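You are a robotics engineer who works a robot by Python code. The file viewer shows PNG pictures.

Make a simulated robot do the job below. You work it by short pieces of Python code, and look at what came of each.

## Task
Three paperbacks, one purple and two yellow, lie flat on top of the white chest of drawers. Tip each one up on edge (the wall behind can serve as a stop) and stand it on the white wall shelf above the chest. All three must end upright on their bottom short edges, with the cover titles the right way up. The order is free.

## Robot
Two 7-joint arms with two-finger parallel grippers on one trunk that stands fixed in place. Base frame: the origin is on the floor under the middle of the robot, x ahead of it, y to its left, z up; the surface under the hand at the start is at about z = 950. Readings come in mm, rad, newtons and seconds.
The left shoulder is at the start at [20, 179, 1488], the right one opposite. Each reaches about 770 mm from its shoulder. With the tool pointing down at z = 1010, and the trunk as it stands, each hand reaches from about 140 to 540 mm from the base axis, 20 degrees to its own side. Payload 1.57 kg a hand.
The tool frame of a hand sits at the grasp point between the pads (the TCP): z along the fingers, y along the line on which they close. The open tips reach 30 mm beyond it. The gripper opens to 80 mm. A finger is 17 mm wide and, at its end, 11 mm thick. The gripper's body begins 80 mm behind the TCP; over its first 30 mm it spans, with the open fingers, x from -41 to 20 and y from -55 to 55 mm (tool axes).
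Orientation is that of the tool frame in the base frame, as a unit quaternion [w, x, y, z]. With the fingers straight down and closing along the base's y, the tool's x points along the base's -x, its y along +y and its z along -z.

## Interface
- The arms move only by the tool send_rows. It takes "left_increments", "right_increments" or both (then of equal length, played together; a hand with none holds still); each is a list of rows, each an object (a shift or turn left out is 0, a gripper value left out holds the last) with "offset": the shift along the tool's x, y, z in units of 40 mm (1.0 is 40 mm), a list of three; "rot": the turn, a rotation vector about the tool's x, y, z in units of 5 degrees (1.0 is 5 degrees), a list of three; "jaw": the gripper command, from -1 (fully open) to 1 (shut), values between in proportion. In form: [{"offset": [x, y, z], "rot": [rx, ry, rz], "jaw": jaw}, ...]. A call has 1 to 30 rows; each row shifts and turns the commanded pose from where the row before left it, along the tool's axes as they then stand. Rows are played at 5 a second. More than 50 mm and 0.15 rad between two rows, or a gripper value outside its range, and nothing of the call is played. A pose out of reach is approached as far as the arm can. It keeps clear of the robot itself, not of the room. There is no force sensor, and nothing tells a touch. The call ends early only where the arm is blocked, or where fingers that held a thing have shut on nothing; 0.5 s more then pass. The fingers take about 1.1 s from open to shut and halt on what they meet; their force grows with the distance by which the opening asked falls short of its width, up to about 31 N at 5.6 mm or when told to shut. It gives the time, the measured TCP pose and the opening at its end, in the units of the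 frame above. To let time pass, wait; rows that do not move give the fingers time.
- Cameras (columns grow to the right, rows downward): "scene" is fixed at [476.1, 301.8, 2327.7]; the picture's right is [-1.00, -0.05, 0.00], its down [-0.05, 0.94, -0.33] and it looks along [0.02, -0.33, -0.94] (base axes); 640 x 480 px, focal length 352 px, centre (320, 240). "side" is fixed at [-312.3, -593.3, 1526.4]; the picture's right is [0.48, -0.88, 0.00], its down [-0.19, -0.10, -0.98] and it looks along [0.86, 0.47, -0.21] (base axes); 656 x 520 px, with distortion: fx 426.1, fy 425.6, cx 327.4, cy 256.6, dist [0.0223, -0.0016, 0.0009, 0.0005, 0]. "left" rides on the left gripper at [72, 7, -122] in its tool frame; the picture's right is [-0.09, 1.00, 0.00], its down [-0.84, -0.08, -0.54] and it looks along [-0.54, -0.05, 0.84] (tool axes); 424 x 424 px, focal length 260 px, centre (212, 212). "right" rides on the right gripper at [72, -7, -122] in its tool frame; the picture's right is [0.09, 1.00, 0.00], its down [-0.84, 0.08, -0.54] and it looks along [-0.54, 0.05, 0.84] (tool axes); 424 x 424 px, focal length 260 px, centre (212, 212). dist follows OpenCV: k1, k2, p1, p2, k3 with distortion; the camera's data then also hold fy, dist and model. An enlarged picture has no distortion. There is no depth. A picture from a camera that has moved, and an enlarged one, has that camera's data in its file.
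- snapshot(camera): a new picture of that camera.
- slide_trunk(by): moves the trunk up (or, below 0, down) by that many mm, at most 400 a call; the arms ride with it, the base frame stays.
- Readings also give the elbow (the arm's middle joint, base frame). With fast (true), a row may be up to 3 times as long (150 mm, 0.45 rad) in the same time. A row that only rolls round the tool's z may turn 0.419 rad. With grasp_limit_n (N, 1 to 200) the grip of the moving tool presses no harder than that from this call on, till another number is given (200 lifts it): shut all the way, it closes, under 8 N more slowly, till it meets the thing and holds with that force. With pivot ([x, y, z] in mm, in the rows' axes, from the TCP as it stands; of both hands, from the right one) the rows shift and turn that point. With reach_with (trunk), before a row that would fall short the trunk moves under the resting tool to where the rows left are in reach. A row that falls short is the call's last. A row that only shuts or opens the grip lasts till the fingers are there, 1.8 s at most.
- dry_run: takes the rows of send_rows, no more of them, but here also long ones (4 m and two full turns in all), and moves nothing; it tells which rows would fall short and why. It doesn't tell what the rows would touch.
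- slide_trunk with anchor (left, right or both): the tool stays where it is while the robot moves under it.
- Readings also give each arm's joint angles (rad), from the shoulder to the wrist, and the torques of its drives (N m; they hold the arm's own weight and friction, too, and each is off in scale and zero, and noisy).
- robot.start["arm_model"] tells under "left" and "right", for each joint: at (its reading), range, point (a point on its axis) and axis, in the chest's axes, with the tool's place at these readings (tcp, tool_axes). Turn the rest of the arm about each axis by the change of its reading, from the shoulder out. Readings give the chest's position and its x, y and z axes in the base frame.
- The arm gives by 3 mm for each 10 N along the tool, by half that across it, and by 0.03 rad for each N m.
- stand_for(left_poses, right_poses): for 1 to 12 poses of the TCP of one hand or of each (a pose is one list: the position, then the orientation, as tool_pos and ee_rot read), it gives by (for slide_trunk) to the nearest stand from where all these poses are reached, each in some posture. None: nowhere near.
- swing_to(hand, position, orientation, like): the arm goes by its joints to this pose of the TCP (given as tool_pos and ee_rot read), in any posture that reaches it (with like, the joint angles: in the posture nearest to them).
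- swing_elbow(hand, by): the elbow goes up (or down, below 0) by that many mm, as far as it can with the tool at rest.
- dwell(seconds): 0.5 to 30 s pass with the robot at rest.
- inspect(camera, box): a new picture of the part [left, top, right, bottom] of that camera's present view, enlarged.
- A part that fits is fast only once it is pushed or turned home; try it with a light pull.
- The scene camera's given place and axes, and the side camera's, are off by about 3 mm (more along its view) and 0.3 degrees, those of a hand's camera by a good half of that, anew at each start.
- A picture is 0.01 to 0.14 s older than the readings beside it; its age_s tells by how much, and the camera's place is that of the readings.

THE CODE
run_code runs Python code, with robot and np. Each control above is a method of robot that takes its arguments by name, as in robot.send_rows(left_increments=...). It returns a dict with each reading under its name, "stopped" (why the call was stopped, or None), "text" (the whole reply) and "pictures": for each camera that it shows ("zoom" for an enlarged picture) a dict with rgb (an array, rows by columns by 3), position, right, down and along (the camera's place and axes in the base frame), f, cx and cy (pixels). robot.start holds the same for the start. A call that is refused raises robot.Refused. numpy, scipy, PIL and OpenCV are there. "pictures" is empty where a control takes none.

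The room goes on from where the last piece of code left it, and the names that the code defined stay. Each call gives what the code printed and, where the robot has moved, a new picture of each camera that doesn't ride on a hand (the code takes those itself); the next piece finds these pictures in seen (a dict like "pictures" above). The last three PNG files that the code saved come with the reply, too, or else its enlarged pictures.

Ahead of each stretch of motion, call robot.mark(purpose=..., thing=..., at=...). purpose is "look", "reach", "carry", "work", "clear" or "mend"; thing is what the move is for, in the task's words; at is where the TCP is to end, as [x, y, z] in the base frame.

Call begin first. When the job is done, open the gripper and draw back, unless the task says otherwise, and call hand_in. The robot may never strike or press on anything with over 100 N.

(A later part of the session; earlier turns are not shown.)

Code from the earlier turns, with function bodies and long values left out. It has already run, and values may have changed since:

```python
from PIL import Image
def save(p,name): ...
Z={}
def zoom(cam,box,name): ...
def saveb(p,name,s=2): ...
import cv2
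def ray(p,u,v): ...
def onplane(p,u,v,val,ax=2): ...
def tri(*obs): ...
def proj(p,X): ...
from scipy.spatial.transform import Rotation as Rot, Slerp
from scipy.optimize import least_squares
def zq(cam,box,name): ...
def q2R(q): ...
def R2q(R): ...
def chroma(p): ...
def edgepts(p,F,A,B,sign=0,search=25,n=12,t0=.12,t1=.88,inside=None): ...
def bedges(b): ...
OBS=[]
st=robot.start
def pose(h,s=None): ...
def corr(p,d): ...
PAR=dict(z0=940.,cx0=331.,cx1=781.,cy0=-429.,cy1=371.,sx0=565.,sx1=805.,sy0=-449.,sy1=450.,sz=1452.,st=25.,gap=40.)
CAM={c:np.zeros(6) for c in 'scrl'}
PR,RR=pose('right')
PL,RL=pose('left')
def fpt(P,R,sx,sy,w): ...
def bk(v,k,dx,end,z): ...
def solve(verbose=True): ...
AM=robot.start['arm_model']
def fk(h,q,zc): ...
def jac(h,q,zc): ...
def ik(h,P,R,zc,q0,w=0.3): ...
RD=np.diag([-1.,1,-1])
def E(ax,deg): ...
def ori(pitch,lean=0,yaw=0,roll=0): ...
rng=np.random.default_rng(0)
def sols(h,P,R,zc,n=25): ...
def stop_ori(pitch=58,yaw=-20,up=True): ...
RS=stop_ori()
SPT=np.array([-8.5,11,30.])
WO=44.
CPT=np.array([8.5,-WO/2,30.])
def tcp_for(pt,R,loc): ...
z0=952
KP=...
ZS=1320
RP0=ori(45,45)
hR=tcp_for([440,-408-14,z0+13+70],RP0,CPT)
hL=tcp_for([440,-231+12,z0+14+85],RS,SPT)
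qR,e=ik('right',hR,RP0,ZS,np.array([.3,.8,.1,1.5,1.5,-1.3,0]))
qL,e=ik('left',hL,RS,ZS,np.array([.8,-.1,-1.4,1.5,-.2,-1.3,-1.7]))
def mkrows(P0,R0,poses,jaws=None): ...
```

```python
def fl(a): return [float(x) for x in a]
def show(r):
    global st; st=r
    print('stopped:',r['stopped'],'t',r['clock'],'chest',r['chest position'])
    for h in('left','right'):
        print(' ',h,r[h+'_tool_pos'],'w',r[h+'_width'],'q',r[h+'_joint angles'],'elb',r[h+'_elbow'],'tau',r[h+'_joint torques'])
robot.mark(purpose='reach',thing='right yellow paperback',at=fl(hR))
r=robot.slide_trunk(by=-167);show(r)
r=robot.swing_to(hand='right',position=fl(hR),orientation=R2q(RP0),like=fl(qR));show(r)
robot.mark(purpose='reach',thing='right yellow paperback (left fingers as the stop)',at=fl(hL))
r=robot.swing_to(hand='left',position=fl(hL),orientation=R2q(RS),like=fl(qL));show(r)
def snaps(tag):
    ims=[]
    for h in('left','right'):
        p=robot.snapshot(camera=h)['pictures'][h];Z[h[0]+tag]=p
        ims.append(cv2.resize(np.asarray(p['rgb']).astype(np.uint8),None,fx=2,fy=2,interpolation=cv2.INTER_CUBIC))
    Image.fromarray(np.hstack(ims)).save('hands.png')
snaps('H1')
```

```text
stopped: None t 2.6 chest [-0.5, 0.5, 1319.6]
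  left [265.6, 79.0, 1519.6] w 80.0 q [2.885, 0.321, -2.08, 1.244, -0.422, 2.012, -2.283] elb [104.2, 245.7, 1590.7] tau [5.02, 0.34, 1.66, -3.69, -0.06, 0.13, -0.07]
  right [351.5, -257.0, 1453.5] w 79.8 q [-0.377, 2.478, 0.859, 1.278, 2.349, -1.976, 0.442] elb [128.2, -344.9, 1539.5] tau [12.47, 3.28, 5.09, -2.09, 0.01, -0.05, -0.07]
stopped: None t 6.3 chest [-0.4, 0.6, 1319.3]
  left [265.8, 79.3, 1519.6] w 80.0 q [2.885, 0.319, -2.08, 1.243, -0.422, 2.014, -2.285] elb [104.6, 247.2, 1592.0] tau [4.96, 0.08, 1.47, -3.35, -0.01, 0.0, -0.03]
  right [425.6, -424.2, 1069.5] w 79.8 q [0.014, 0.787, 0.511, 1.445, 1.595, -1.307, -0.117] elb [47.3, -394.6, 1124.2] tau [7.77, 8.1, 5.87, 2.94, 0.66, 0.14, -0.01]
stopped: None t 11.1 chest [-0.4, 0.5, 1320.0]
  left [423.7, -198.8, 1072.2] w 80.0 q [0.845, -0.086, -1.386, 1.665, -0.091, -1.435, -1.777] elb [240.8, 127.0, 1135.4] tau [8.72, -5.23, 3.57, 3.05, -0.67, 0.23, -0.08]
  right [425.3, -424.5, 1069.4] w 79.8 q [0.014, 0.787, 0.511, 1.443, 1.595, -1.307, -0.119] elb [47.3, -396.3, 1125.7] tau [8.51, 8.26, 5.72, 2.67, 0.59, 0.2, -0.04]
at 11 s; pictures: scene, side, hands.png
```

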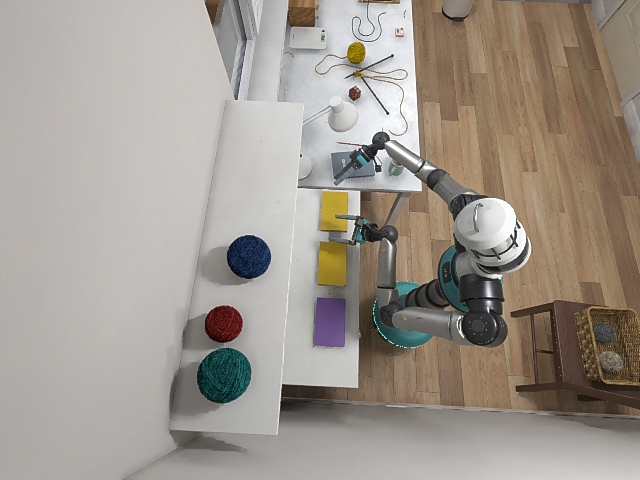

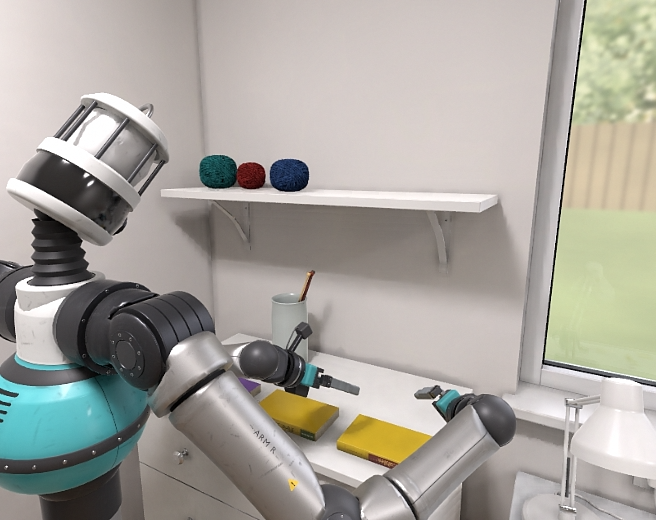

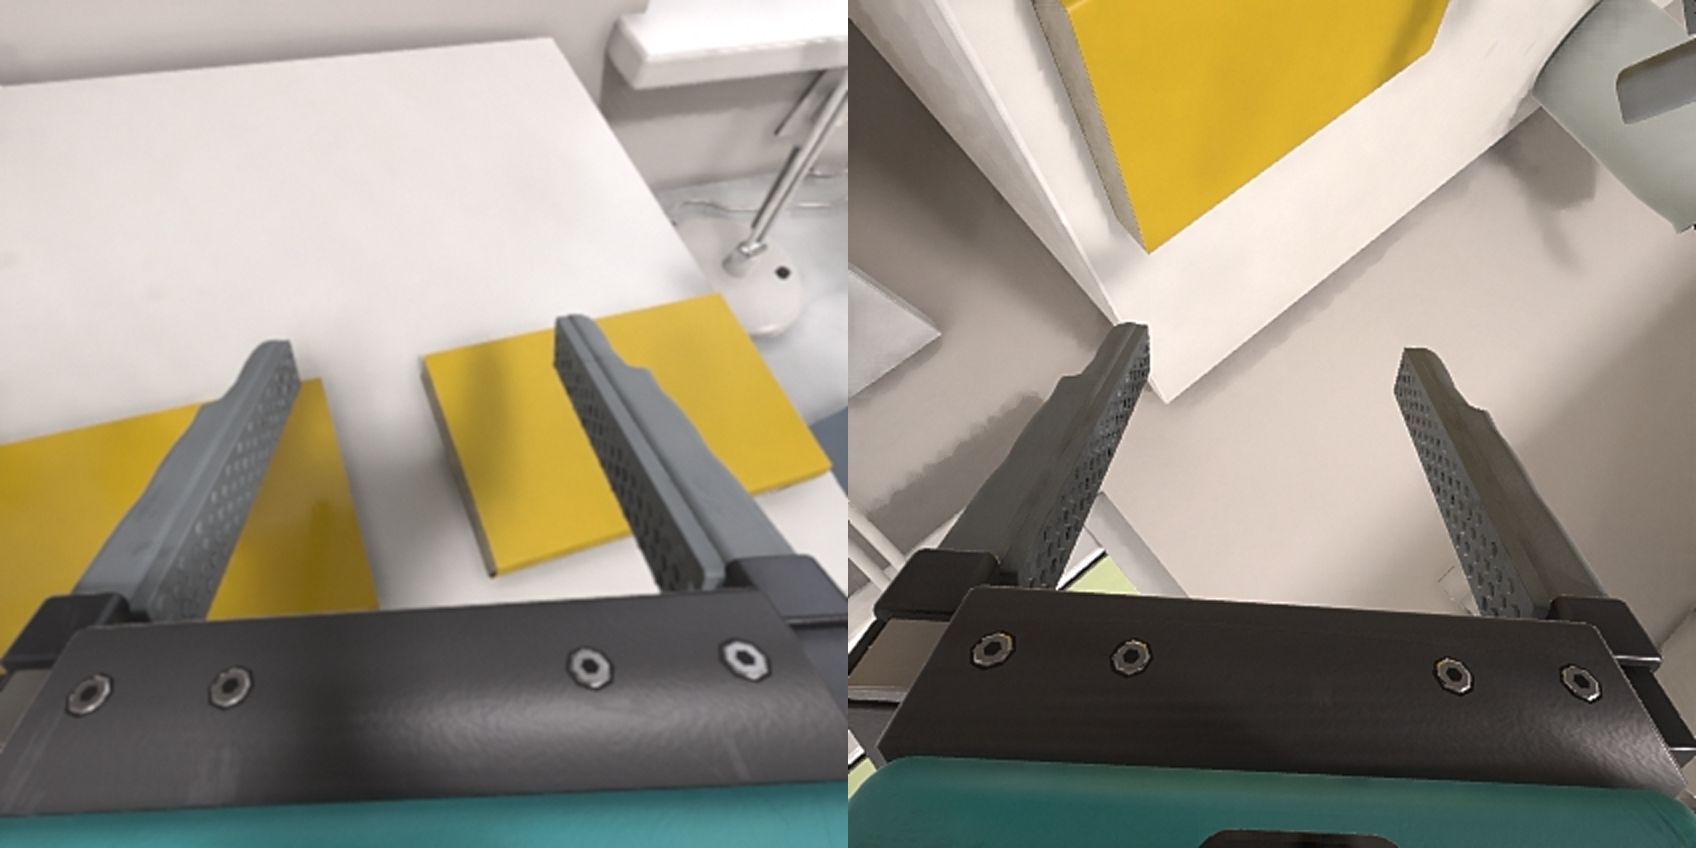

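```python
zq('left',[200,110,424,334],'lH1z');zq('right',[70,0,310,240],'rH1z');zq('left',[0,130,210,340],'lH1y')
ims={}
def addedge(c,n,k,e,t0,t1,cnt=8):
    p=corr(Z[n],CAM[c]);F=chroma(p);z=PAR[k+'z']
    A,B=dict(fore=((0,0),(0,1)),top=((-108,0),(0,0)),bot=((-108,1),(0,1)))[e]
    cen=(bk(PAR,k,-55,0,z)+bk(PAR,k,-55,1,z))/2
    pts=edgepts(p,F,bk(PAR,k,*A,z),bk(PAR,k,*B,z),sign=-1 if k=='P' else 1,inside=cen,search=14,t0=t0,t1=t1,n=cnt)
    OBS.append((c,n,k,e,pts));im=ims.setdefault(n,np.asarray(p['rgb']).astype(np.uint8).copy())
    for u,v in pts: cv2.circle(im,(int(u),int(v)),1,(255,0,0),-1)
addedge('l','lH1z','R','fore',.05,.4,5);addedge('l','lH1z','R','fore',.65,.95,5);addedge('l','lH1z','R','top',.1,.9);addedge('l','lH1z','R','bot',.1,.9)
addedge('l','lH1y','M','top',.15,.9);addedge('l','lH1y','M','fore',.45,.8)
addedge('r','rH1z','R','fore',.05,.9,10);addedge('r','rH1z','R','top',.1,.9,10)
Image.fromarray(np.hstack(list(ims.values()))).save('e.png')
solve()
zoom('side',[320,350,450,430],'sF2')
zoom('scene',[300,165,406,245],'cF2')
```

```text
{'z0': '949.7±0.6', 'cx0': '328.9±1.0', 'cx1': '776.8±1.0', 'cy0': '-430.8±0.6', 'cy1': '366.0±1.4', 'sx0': '559.2±1.0', 'sx1': '796.9±1.0', 'sy0': '-450.3±0.5', 'sy1': '447.4±1.1', 'sz': '1459.9±0.6', 'st': '21.4±0.8', 'gap': '40.6±0.1', 'Px1': '495.0±0.5', 'Py0': '50.7±0.3', 'Py1': '228.4±0.4', 'Pz': '971.8±0.5', 'Pa': '-0.1±0.2', 'Mx1': '494.9±0.4', 'My0': '-179.0±0.2', 'My1': '-1.1±0.3', 'Mz': '972.0±0.4', 'Ma': '-0.0±0.2', 'Rx1': '494.6±0.4', 'Ry0': '-408.8±0.2', 'Ry1': '-230.9±0.2', 'Rz': '972.1±0.3', 'Ra': '-0.1±0.1'}
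{'s': [np.float64(-1.53), np.float64(-3.82), np.float64(-0.71), np.float64(0.12), np.float64(0.06), np.float64(-0.0)], 'c': [np.float64(1.72), np.float64(0.33), np.float64(1.79), np.float64(0.29), np.float64(0.17), np.float64(0.03)], 'r': [np.float64(0.11), np.float64(-0.17), np.float64(-2.58), np.float64(-0.12), np.float64(-0.2), np.float64(-0.01)], 'l': [np.float64(-0.6), np.float64(1.8), np.float64(2.45), np.float64(0.14), np.float64(0.14), np.float64(-0.04)]}
[('rF1', [-0.4, -1.8]), ('rF1', [-0.7, 0.8]), ('rF2', [0.6, -1.9]), ('rF2', [0.1, 0.9]), ('lF1', [0.0, -0.2]), ('lF1', [1.0, 1.6]), ('lF2', [-0.9, -1.0]), ('lF2', [-0.4, -0.2]), ('sFR', [-0.3, -2.2]), ('sFR', [0.1, -3.2]), ('sFR', [-1.9, -0.7]), ('sFL', [0.9, -1.6]), ('sFL', [0.2, 0.7]), ('sFL', [0.5, 1.5]), ('cLamp', [1.7, 1.4]), ('cLamp', [-0.1, 1.0]), ('sS2', [0.4, 1.0]), ('sS2', [-0.4, -0.6]), ('sS2', [-0.5, -0.0]), ('cS', [-0.5, -0.4]), ('cS', [-0.2, -0.4]), ('cS2', [0.3, 1.4]), ('cS2', [0.2, -1.2]), ('sB', [-1.0, -0.3]), ('rF1', [-0.2, 0.2]), ('sB2', [-1.9, -1.3]), ('rB2', [-0.7, 0.1]), ('cR', [0.3, -0.8]), ('z1', [0.5, -0.1]), ('z2', [0.0, -0.7]), ('sP', [0.8, -0.4]), ('sM', [0.3, 1.8]), ('sR', [-0.3, -0.1]), ('sPfore', -0.2), ('sPtop', 0.1), ('sPbot', -0.1), ('cPfore', -0.0), ('cPtop', 0.0), ('cPbot', -0.2), ('rPfore', 0.1), ('rPtop', -0.1), ('rPbot', -0.0), ('lPfore', 0.2), ('lPtop', 0.1), ('lPbot', 0.4), ('sMfore', -0.0), ('sMtop', 0.2), ('sMbot', -0.2), ('cMfore', 0.0), ('cMtop', 0.1), ('cMbot', 0.1), ('rMfore', -0.0), ('rMtop', 0.0), ('rMbot', 0.0), ('lMfore', 0.1), ('lMtop', -0.1), ('lMbot', 0.1), ('sRfore', 0.3), ('sRtop', 0.1), ('sRbot', -0.3), ('cRfore', 0.0), ('cRtop', 0.0), ('cRbot', 0.1), ('rRfore', -0.0), ('rRtop', 0.0), ('rRbot', 0.1), ('lRfore', -0.1), ('lRtop', -0.4), ('lRbot', 0.2), ('lH1zfore',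 0.3), ('lH1zfore', 0.2), ('lH1ztop', 0.2), ('lH1zbot', 0.0), ('lH1ytop', -0.1), ('lH1yfore', -0.2), ('rH1zfore', -0.8), ('rH1ztop', -0.1)]
sF2 2158.0 37.4 -412.9 (521, 656, 3)
cF2 2111.2 122.0 450.0 (480, 640, 3)
at 11 s; pictures: e.png, sF2.png, cF2.png
```

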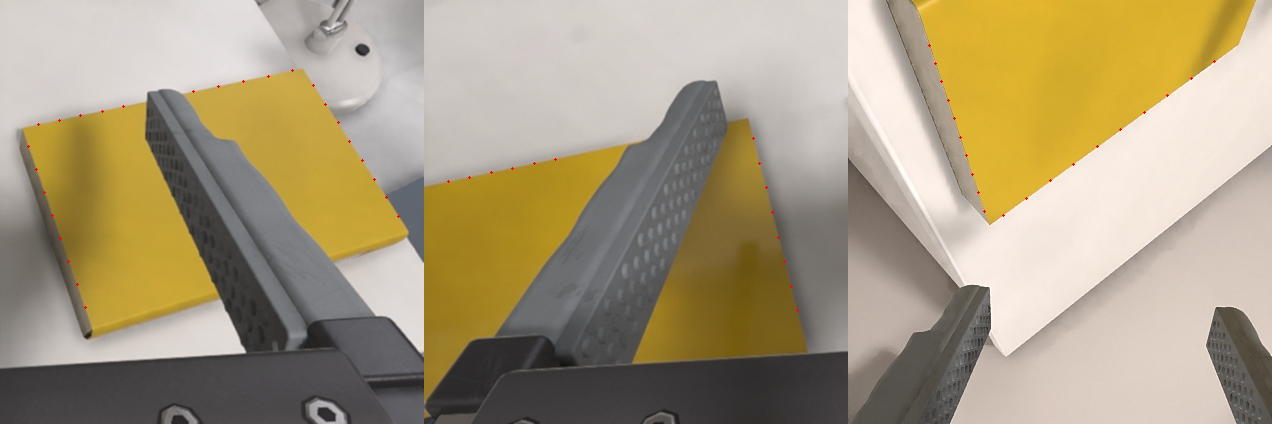

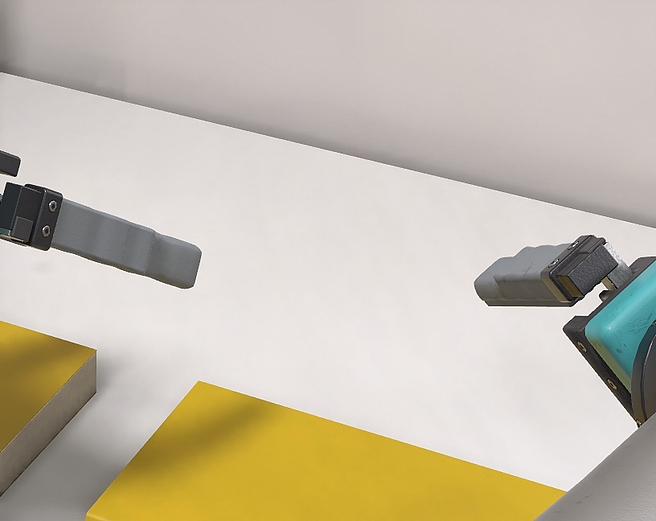

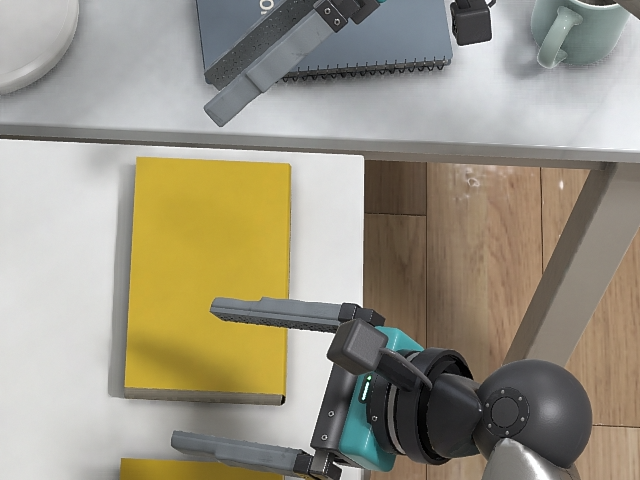

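```python
z0=950.;ZSH=1460.;BL=178.;BT=22.;XC=440.;HC=12.;DEL=5.5
CMD={'left':(hL.copy(),RS.copy()),'right':(hR.copy(),RP0.copy())}
def jw(w): return 1-2*w/80
def err():
    for h in('left','right'):
        P,R=pose(h);print('  err',h,P-CMD[h][0],np.degrees(Rot.from_matrix(R@CMD[h][1].T).as_rotvec()).round(2).tolist())
def go(left=None,right=None,lj=None,rj=None,dry=False,**kw):
    args={};n=max(len(left or []),len(right or []))
    for h,ps,j in(('left',left,lj),('right',right,rj)):
        if ps:
            ps=list(ps)+[ps[-1]]*(n-len(ps))
            if j is not None and np.isscalar(j): j=[j]
            if j is not None: j=list(j)+[None]*(n-len(j))
            args[h+'_increments']=mkrows(*CMD[h],ps,j)
            m=max(np.linalg.norm(a['offset']) for a in args[h+'_increments'])*40;mr=max(np.linalg.norm(a['rot']) for a in args[h+'_increments'])*5
            print(' ',h,n,'rows, max step %.1f mm %.1f deg'%(m,mr))
    t=robot.dry_run(**args)['text']
    if dry or 'every row is in reach' not in t: print('DRY:',t); return None
    r=robot.send_rows(**args,**kw);show(r)
    if r['stopped']: print(r['text'])
    for h,ps in(('left',left),('right',right)):
        if ps: CMD[h]=(np.array(ps[-1][0],float),ps[-1][1]) if not r['stopped'] else pose(h)
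    err();return r
def ease(s): return s*s*(3-2*s)
def bez(ctrl,Ra,Rb,n,e=ease):
    out=[];rv=Rot.from_matrix(Ra.T@Rb).as_rotvec()
    for s in np.arange(1,n+1)/n:
        t=e(s);c=[np.array(a,float) for a in ctrl]
        while len(c)>1: c=[a*(1-t)+b*t for a,b in zip(c,c[1:])]
        out.append((c[0],Ra@Rot.from_rotvec(rv*t).as_matrix()))
    return out
def tip(y1,th,RSk,dl=None,shift=0.):
    dl=DEL if dl is None else dl
    a=np.radians(th);s,c=np.sin(a),np.cos(a)
    ys=y1+BT*max(0,s-np.sin(np.radians(55)))-shift*ease(min(1,max(0,(th-4)/46)))
    B=np.array([XC,ys-BT*s,z0]);u=np.array([0,-c,s]);n=np.array([0,s,c])
    Rr=ori(45+5*th/90,45*(1-th/90))
    return (tcp_for([XC-3,ys,z0+max(5.5,BT*c-8)],RSk,SPT),RSk),(tcp_for(B+(BL-dl)*u+HC*n,Rr,CPT),Rr)
y1=-231.
(l0,_),(r0,_)=tip(y1,0,RS);(_,_),(rpre,_)=tip(y1,0,RS,dl=-5)
Lp=bez([hL,l0+[0,5,45],l0+[0,4,12],l0+[0,2,0]],RS,RS,9)+[(l0,RS)]
Rp=bez([hR,rpre+[0,-8,30],rpre+[0,-8,0],rpre],RP0,RP0,9)+bez([rpre,r0],RP0,RP0,3,lambda s:s)
T=[tip(y1,t,RS) for t in np.linspace(6,90,15)]
go(Lp+[Lp[-1]]*2+[a for a,b in T],Rp+[b for a,b in T],dry=True)
robot.mark(purpose='reach',thing='right yellow paperback',at=fl(r0))
r=go(Lp,Rp,lj=1,rj=jw(WO))
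snaps('H2')
```

```text
left 27 rows, max step 16.4 mm 0.0 deg
  right 27 rows, max step 19.5 mm 3.0 deg
DRY: every row is in reach
  left 12 rows, max step 16.4 mm 0.0 deg
  right 12 rows, max step 15.3 mm 0.0 deg
stopped: None t 13.8 chest [-0.4, 0.4, 1320.0]
  left [421.2, -209.6, 983.8] w 0.0 q [0.738, -0.119, -1.499, 1.417, -0.239, -1.232, -1.635] elb [213.5, 117.2, 1107.0] tau [7.76, -7.1, 2.69, 3.92, -0.6, 0.94, -0.02]
  right [422.6, -408.0, 998.0] w 44.5 q [-0.003, 0.67, 0.459, 1.354, 1.553, -1.225, -0.281] elb [44.2, -371.8, 1101.8] tau [8.15, 6.0, 3.45, 3.98, 1.23, -0.22, 0.04]
  err left [ 0.7  2.2 -1.4] [0.25, -0.07, 0.31]
  err right [-2.2 -0.8  1.2] [-0.31, 0.1, -0.31]
at 14 s; pictures: scene, side, hands.png
```

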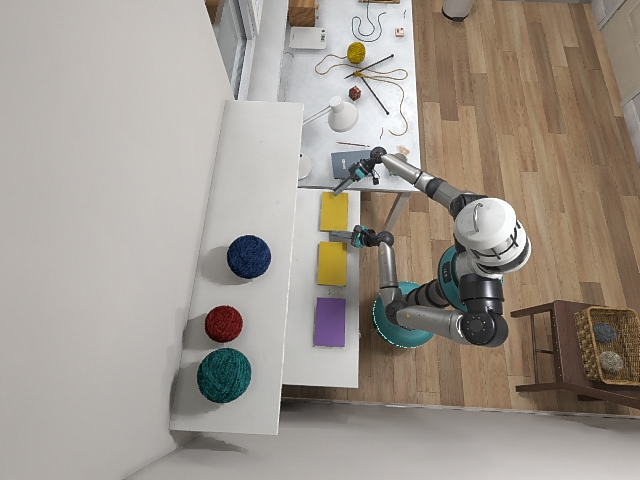

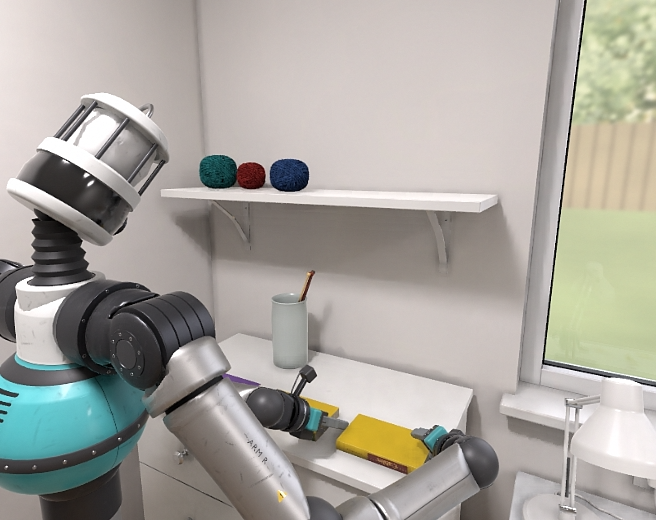

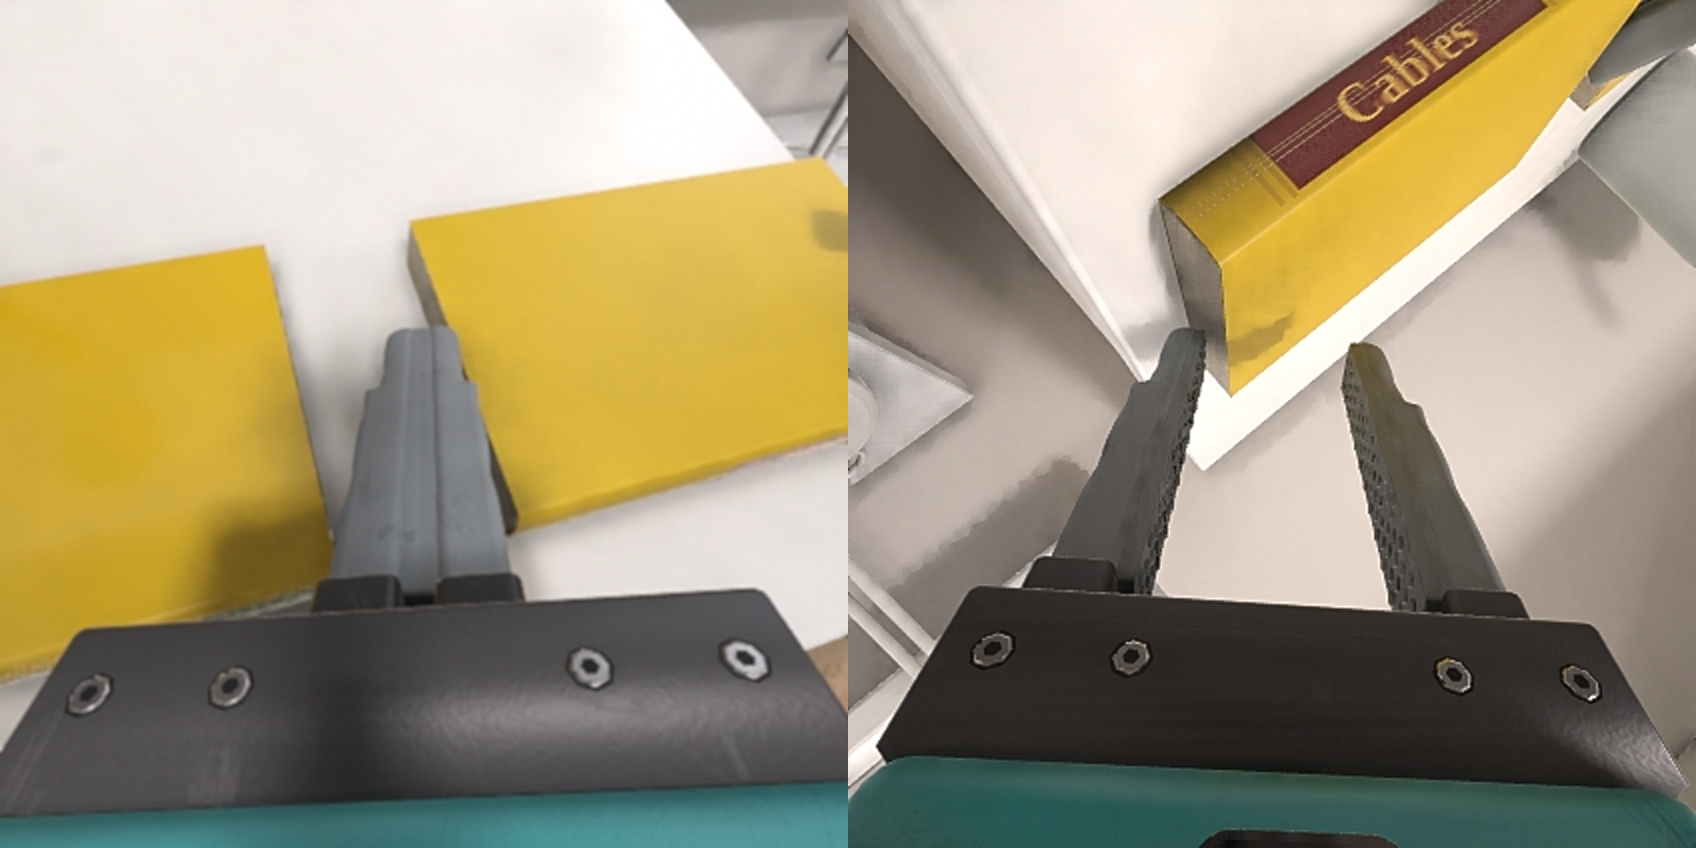

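```python
DEL=8.
T=[tip(y1,t,RS) for t in (0.3,2,5,9,14,19,24,29,34,39,43,45)]
robot.mark(purpose='work',thing='tip the right yellow paperback up on edge',at=fl(tip(y1,90,RS)[1][0]))
r=go([a for a,b in T],[b for a,b in T])
snaps('H3')
zoom('side',[290,360,450,487],'sT')
```

```text
left 12 rows, max step 1.1 mm 0.0 deg
  right 12 rows, max step 14.7 mm 2.5 deg
stopped: None t 16.5 chest [-0.4, 0.5, 1320.0]
  left [420.6, -211.9, 979.8] w 0.0 q [0.731, -0.126, -1.504, 1.395, -0.248, -1.213, -1.623] elb [209.4, 112.7, 1109.5] tau [7.74, -5.23, 3.24, 3.55, -0.69, 0.19, -0.05]
  right [422.0, -347.6, 1112.2] w 44.2 q [-0.11, 0.806, 0.433, 2.046, 1.138, -1.216, 0.278] elb [24.7, -398.0, 1125.2] tau [7.42, 6.75, 6.82, 2.46, 0.26, 0.39, -0.04]
  err left [ 0.1 -0.1  1. ] [0.07, -0.33, 0.12]
  err right [-1.6  0.5  0.6] [-0.09, 0.16, -0.19]
sT 1753.0 153.5 -422.6 (521, 656, 3)
at 17 s; pictures: scene, side, hands.png, sT.png
```

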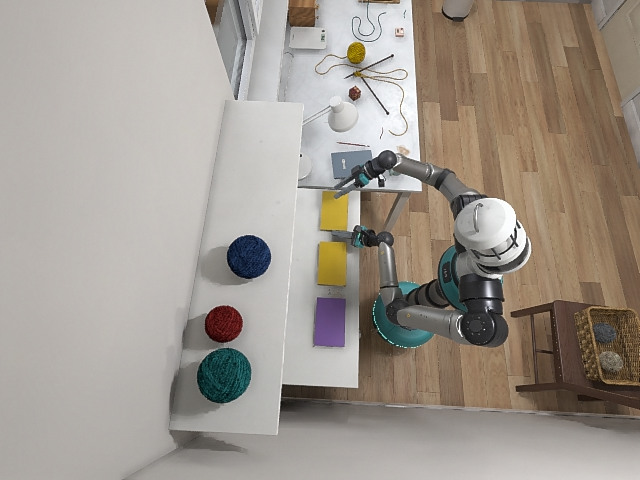

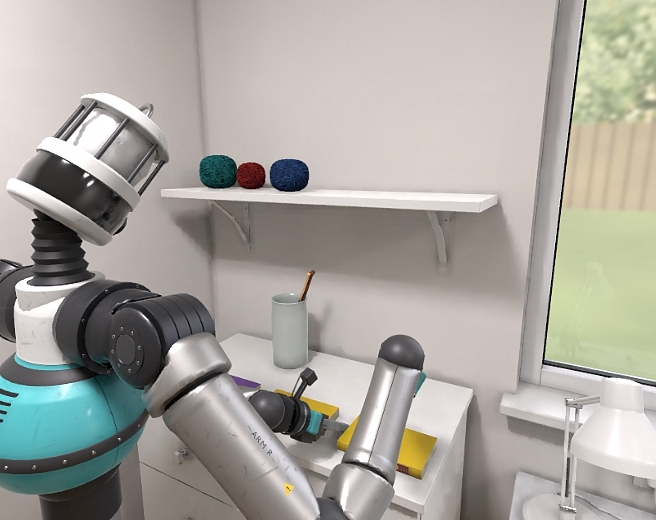

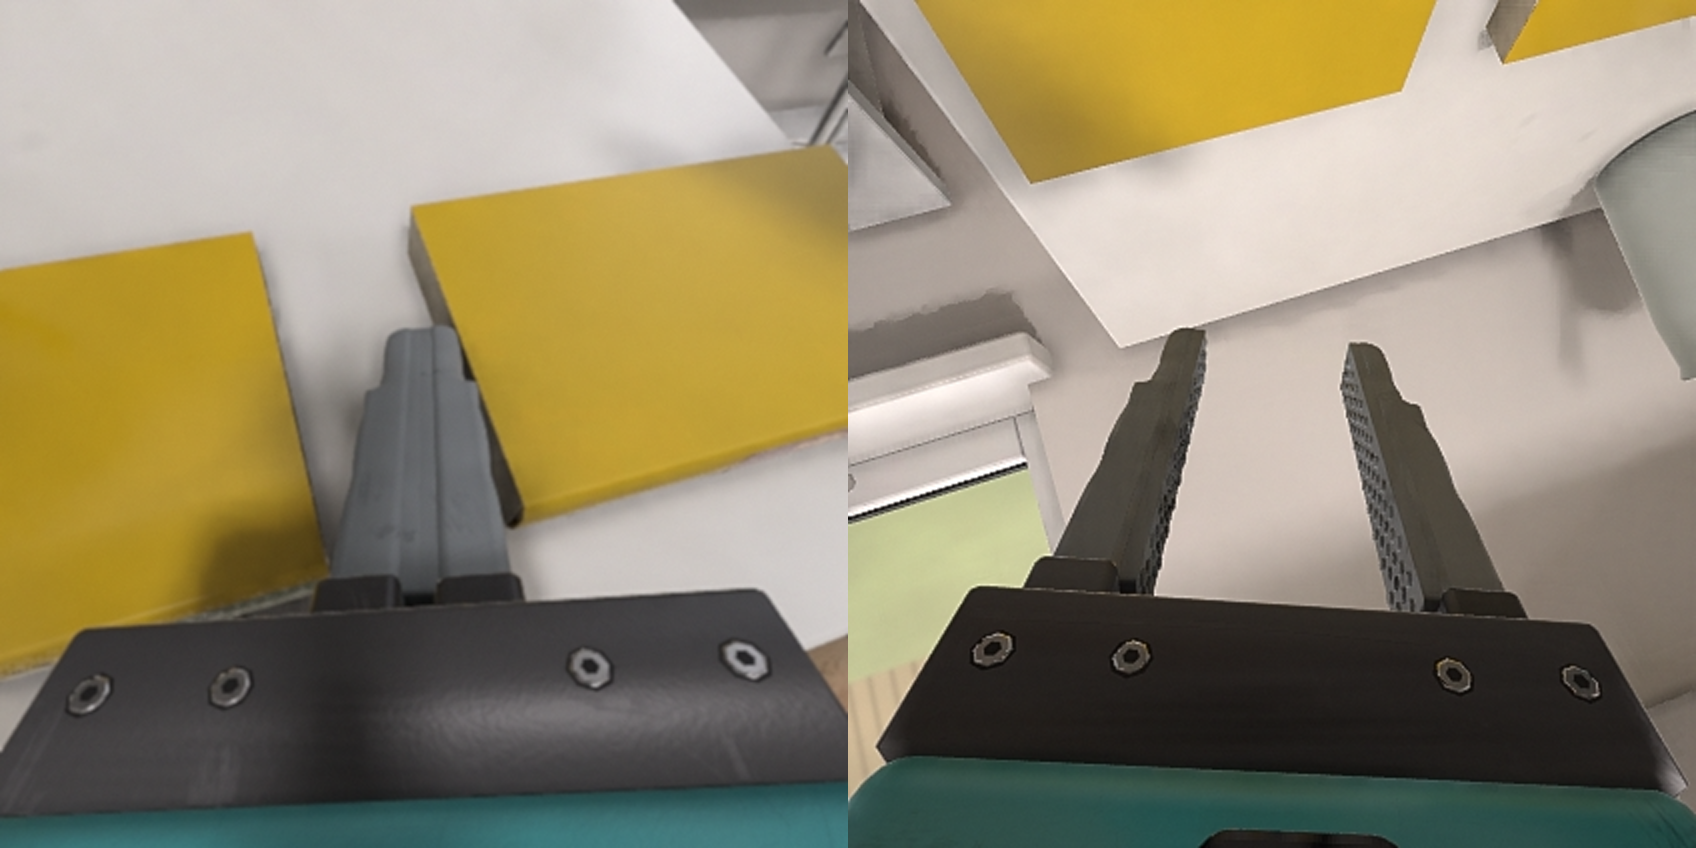

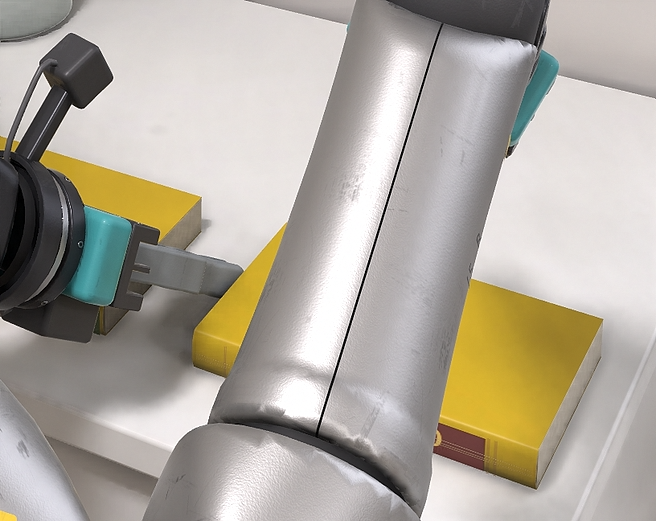

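```python
def fitflat(pics,init,purple=False,search=10,draw=True):
    # pics: list of (cam,pic,[(edge,t0,t1)]); state x1,y1,yaw at bottom/fore corner
    def cor(v,dx,dy):
        a=np.radians(v[2]);return np.array([v[0]+dx*np.cos(a)-dy*np.sin(a),v[1]+dx*np.sin(a)+dy*np.cos(a),z0+BT])
    ED=dict(fore=((0,-BL),(0,0)),top=((-108,-BL),(0,-BL)),bot=((-108,0),(0,0)))
    v=np.array(init,float)
    for it in range(2):
        ob=[];ims=[]
        for c,pic,es in pics:
            p=corr(pic,CAM[c]);F=chroma(p);im=np.asarray(p['rgb']).astype(np.uint8).copy()
            for e,t0,t1 in es:
                pts=edgepts(p,F,cor(v,*ED[e][0]),cor(v,*ED[e][1]),sign=-1 if purple else 1,inside=cor(v,-55,-89),search=search,t0=t0,t1=t1,n=8)
                if len(pts): ob.append((p,e,pts))
                for a,b in pts: cv2.circle(im,(int(a),int(b)),1,(255,0,0),-1)
            ims.append(cv2.resize(im,(600,600)))
        def res(v):
            r=[]
            for p,e,pts in ob:
                a,b=proj(p,np.array([cor(v,*ED[e][0]),cor(v,*ED[e][1])]));d=(b-a)/np.linalg.norm(b-a);r+=list((pts-a)@np.array([-d[1],d[0]]))
            return r
        s=least_squares(res,v,loss='cauchy');v=s.x
    if draw: Image.fromarray(np.hstack(ims)).save('e.png')
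    print('fit x1,y1,yaw',v.round(2).tolist(),'bottom mid',cor(v,-55,0),'top mid',cor(v,-55,-BL),'med res',np.median(np.abs(s.fun)).round(2));return v
fitflat([('l',Z['lH2'],[('fore',.05,.9),('bot',.65,.95)])],[495,-231,0])
fitflat([('r',Z['rH2'],[('fore',.05,.9),('top',.1,.9)])],[495,-231,0])
fitflat([('l',Z['lH3'],[('fore',.05,.9),('bot',.65,.95)])],[495,-231,0])
fitflat([('r',Z['rH3'],[('fore',.05,.9),('top',.3,.9),('bot',.6,.9)])],[495,-231,0])
zoom('scene',[277,172,383,252],'cR2')
fitflat([('c',Z['cR2'],[('fore',.05,.9),('top',.7,.95),('bot',.1,.9)])],[495,-231,0],draw=False)
P,R=pose('left');print('stop corner',P+R@SPT, P+R@(SPT*[-1,1,1]))
zoom('left',[180,130,260,210],'lz')
zoom('side',[310,400,380,456],'sz')
```

```text
fit x1,y1,yaw [495.18, -227.98, -0.21] bottom mid [ 440.2 -227.8  972. ] top mid [ 439.5 -405.8  972. ] med res 0.06
fit x1,y1,yaw [504.64, -227.83, -0.34] bottom mid [ 449.6 -227.5  972. ] top mid [ 448.6 -405.5  972. ] med res 0.02
fit x1,y1,yaw [495.35, -232.51, -0.23] bottom mid [ 440.4 -232.3  972. ] top mid [ 439.6 -410.3  972. ] med res 0.05
fit x1,y1,yaw [498.3, -231.38, -0.49] bottom mid [ 443.3 -230.9  972. ] top mid [ 441.8 -408.9  972. ] med res 0.07
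cR2 2111.2 260.0 408.0 (480, 640, 3)
fit x1,y1,yaw [495.22, -232.0, -0.47] bottom mid [ 440.2 -231.5  972. ] top mid [ 438.8 -409.5  972. ] med res 0.02
stop corner [ 437.3 -231.1  958.7] [ 446.6 -231.1  972.9]
lz 1380.5 169.6 434.6 (424, 424, 3)
sz 4006.6 163.5 -1344.8 (521, 656, 3)
at 17 s; pictures: cR2.png, lz.png, sz.png
```

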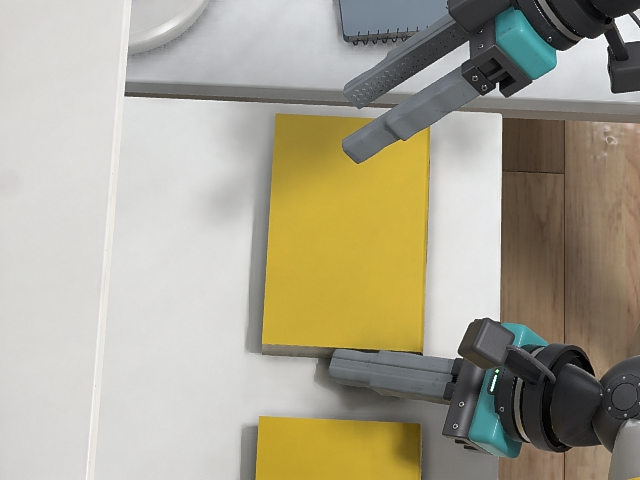

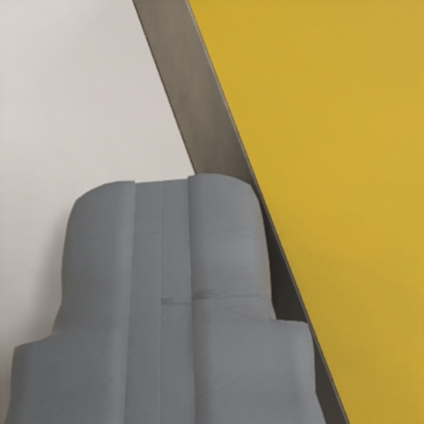

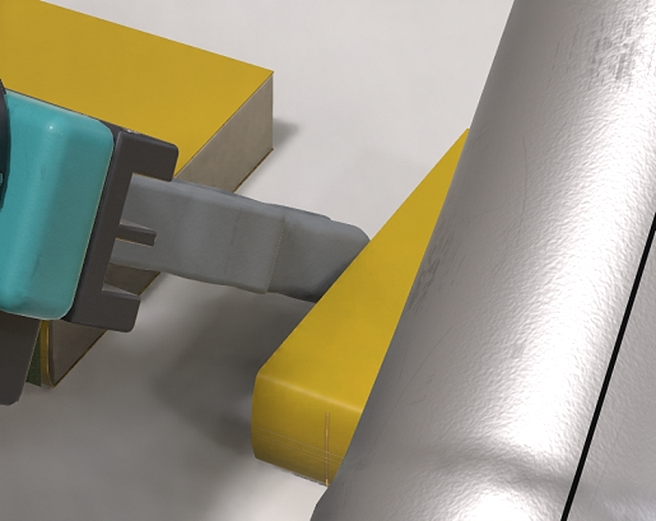

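```python
HC=11.;DEL=12.
def tip(y1,th,RSk,dl=None,shift=0.):
    dl=DEL if dl is None else dl
    a=np.radians(th);s,c=np.sin(a),np.cos(a)
    ys=y1+BT*max(0,s-np.sin(np.radians(55)))-shift*ease(min(1,max(0,(th-4)/46)))
    B=np.array([XC,ys-BT*s,z0]);u=np.array([0,-c,s]);n=np.array([0,s,c])
    Rr=ori(45+5*th/90,35*(1-th/90)**2)
    return (tcp_for([XC-4,ys,z0+max(6,BT*c-8)],RSk,SPT),RSk),(tcp_for(B+(BL-dl)*u+HC*n+[2,0,0],Rr,CPT),Rr)
tauL0=np.array(st['left_joint torques'])
def force(h,tau0,loc):
    q=np.array(st[h+'_joint angles']);P,R,pts,ax=fk(h,q,0);J=np.cross(ax,P+R@loc-pts)/1000
    w=1/np.array([.4,.4,.3,.3,.08,.08,.05])
    return -np.linalg.lstsq(J*w[:,None],(np.array(st[h+'_joint torques'])-tau0)*w,rcond=None)[0]
y1=-232.
(l0,_),(r0,Rr0)=tip(y1,0,RS);_,(rpre,_)=tip(y1,0,RS,dl=-6)
Pn,Rn=CMD['right']
Rp=bez([Pn,Pn+[0,-45,-30],rpre+[0,-16,8],rpre],Rn,Rr0,8)+bez([rpre,r0],Rr0,Rr0,4,lambda s:1-(1-s)**1.5)
Lp=bez([CMD['left'][0],l0],RS,RS,6)
robot.mark(purpose='mend',thing='right yellow paperback',at=fl(r0))
r=go(Lp,Rp)
print('F on stop',force('left',tauL0,SPT))
snaps('H4')
fitflat([('l',Z['lH4'],[('fore',.05,.9),('bot',.65,.95)])],[495,-229,0],draw=False)
P,R=pose('right');print('C',P+R@np.array([8.5,-st['right_width']/2,30]));P,R=pose('left');print('S',P+R@SPT)
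zoom('right',[130,80,250,200],'rz4')
```

```text
left 12 rows, max step 1.6 mm 0.0 deg
  right 12 rows, max step 31.9 mm 2.3 deg
stopped: None t 19.3 chest [-0.6, 0.4, 1320.0]
  left [421.1, -206.9, 985.0] w 0.0 q [0.737, -0.119, -1.497, 1.421, -0.243, -1.243, -1.635] elb [214.7, 114.4, 1112.5] tau [7.34, -9.37, 2.35, 4.37, -0.32, 1.72, -0.05]
  right [425.2, -399.7, 996.4] w 45.2 q [-0.073, 0.689, 0.41, 1.52, 1.419, -1.112, -0.218] elb [30.9, -370.0, 1102.1] tau [6.63, 4.79, 1.08, 4.26, 1.99, -0.72, 0.04]
  err left [ 1.6  5.9 -0.2] [0.53, -0.27, 0.75]
  err right [-1.6 -4.1  0.5] [-0.78, -0.1, -0.61]
F on stop [-0.8  7.6  2.1]
fit x1,y1,yaw [496.32, -225.95, -0.89] bottom mid [ 441.3 -225.1  972. ] top mid [ 438.6 -403.1  972. ] med res 0.09
C [ 440.4 -403.2  961.2]
S [ 438.  -225.7  963.7]
rz4 920.4 289.7 466.4 (424, 424, 3)
at 19 s; pictures: scene, side, hands.png, rz4.png
```

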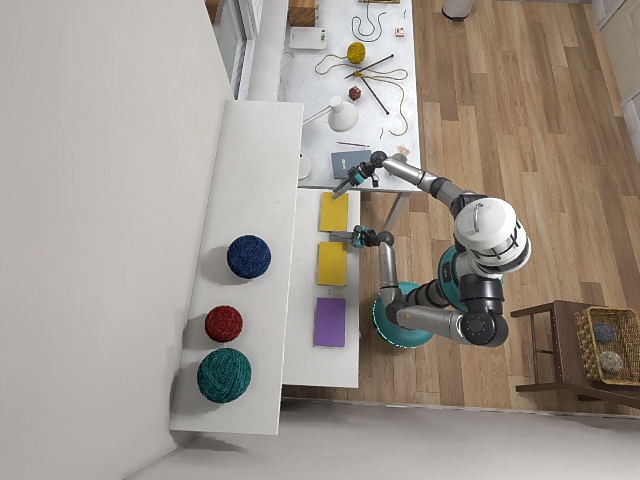

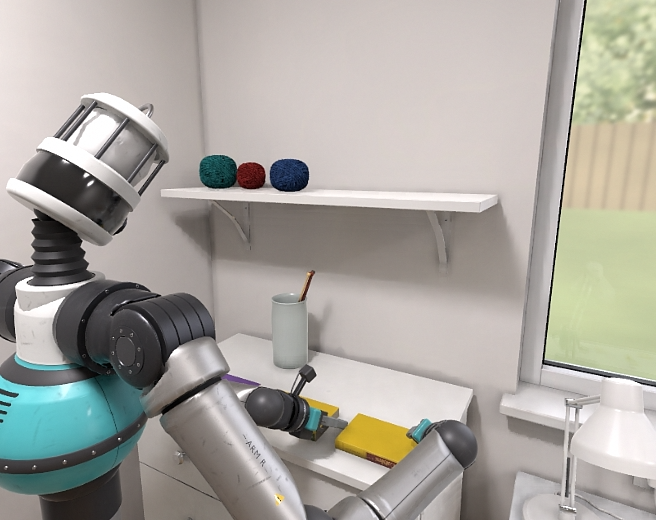

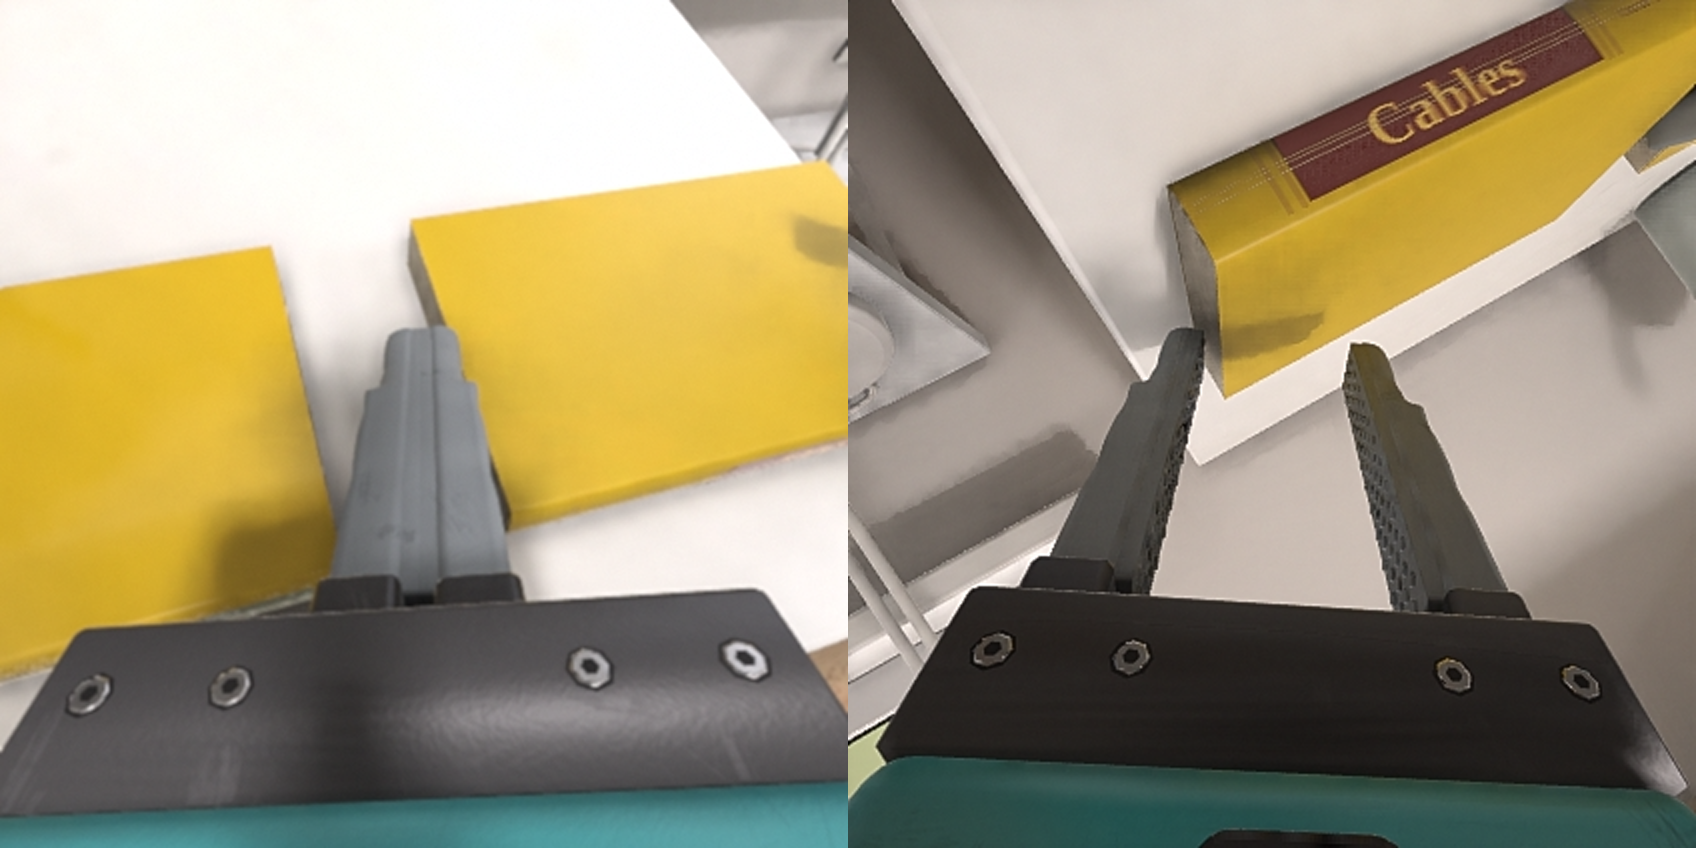

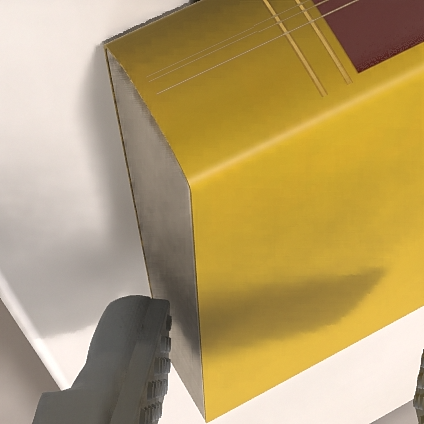

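```python
DEL=17.
T=[tip(y1-1.5,0,RS,dl=15),tip(y1-2.5,0.5,RS)]+[tip(y1-2.5,t,RS) for t in (2,5,8,10)]
y1=y1-2.5
robot.mark(purpose='work',thing='tip the right yellow paperback up on edge',at=fl(tip(y1,90,RS)[1][0]))
r=go([a for a,b in T],[b for a,b in T])
def rep():
    print('F on stop',force('left',tauL0,SPT))
    P,R=pose('right');print('C',P+R@np.array([8.5,-st['right_width']/2,30]));P,R=pose('left');print('S',P+R@SPT)
rep();snaps('H5')
zoom('right',[130,80,250,200],'rz5')
zoom('side',[290,360,450,487],'sT')
```

```text
left 6 rows, max step 1.5 mm 0.0 deg
  right 6 rows, max step 8.3 mm 2.2 deg
stopped: None t 20.9 chest [-0.7, 0.7, 1320.0]
  left [422.0, -208.9, 985.2] w 0.0 q [0.738, -0.131, -1.497, 1.403, -0.244, -1.248, -1.634] elb [211.6, 112.4, 1111.4] tau [7.07, -11.79, 1.7, 5.44, -0.11, 2.78, -0.04]
  right [427.3, -393.6, 1024.2] w 45.6 q [-0.12, 0.726, 0.41, 1.698, 1.279, -1.087, -0.08] elb [21.6, -379.9, 1113.9] tau [8.71, 5.18, 0.33, 5.07, 2.38, -0.38, 0.08]
  err left [2.5 6.4 0.3] [0.78, -0.21, 1.27]
  err right [ 0.8 -5.6  1.2] [-1.09, -0.41, -0.63]
F on stop [-0.6 12.3  2.8]
C [ 442.9 -402.1  989.9]
S [ 439.  -227.5  963.8]
rz5 920.4 289.7 466.4 (424, 424, 3)
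sT 1753.0 153.5 -422.6 (521, 656, 3)
at 21 s; pictures: scene, side, hands.png, rz5.png, sT.png
```

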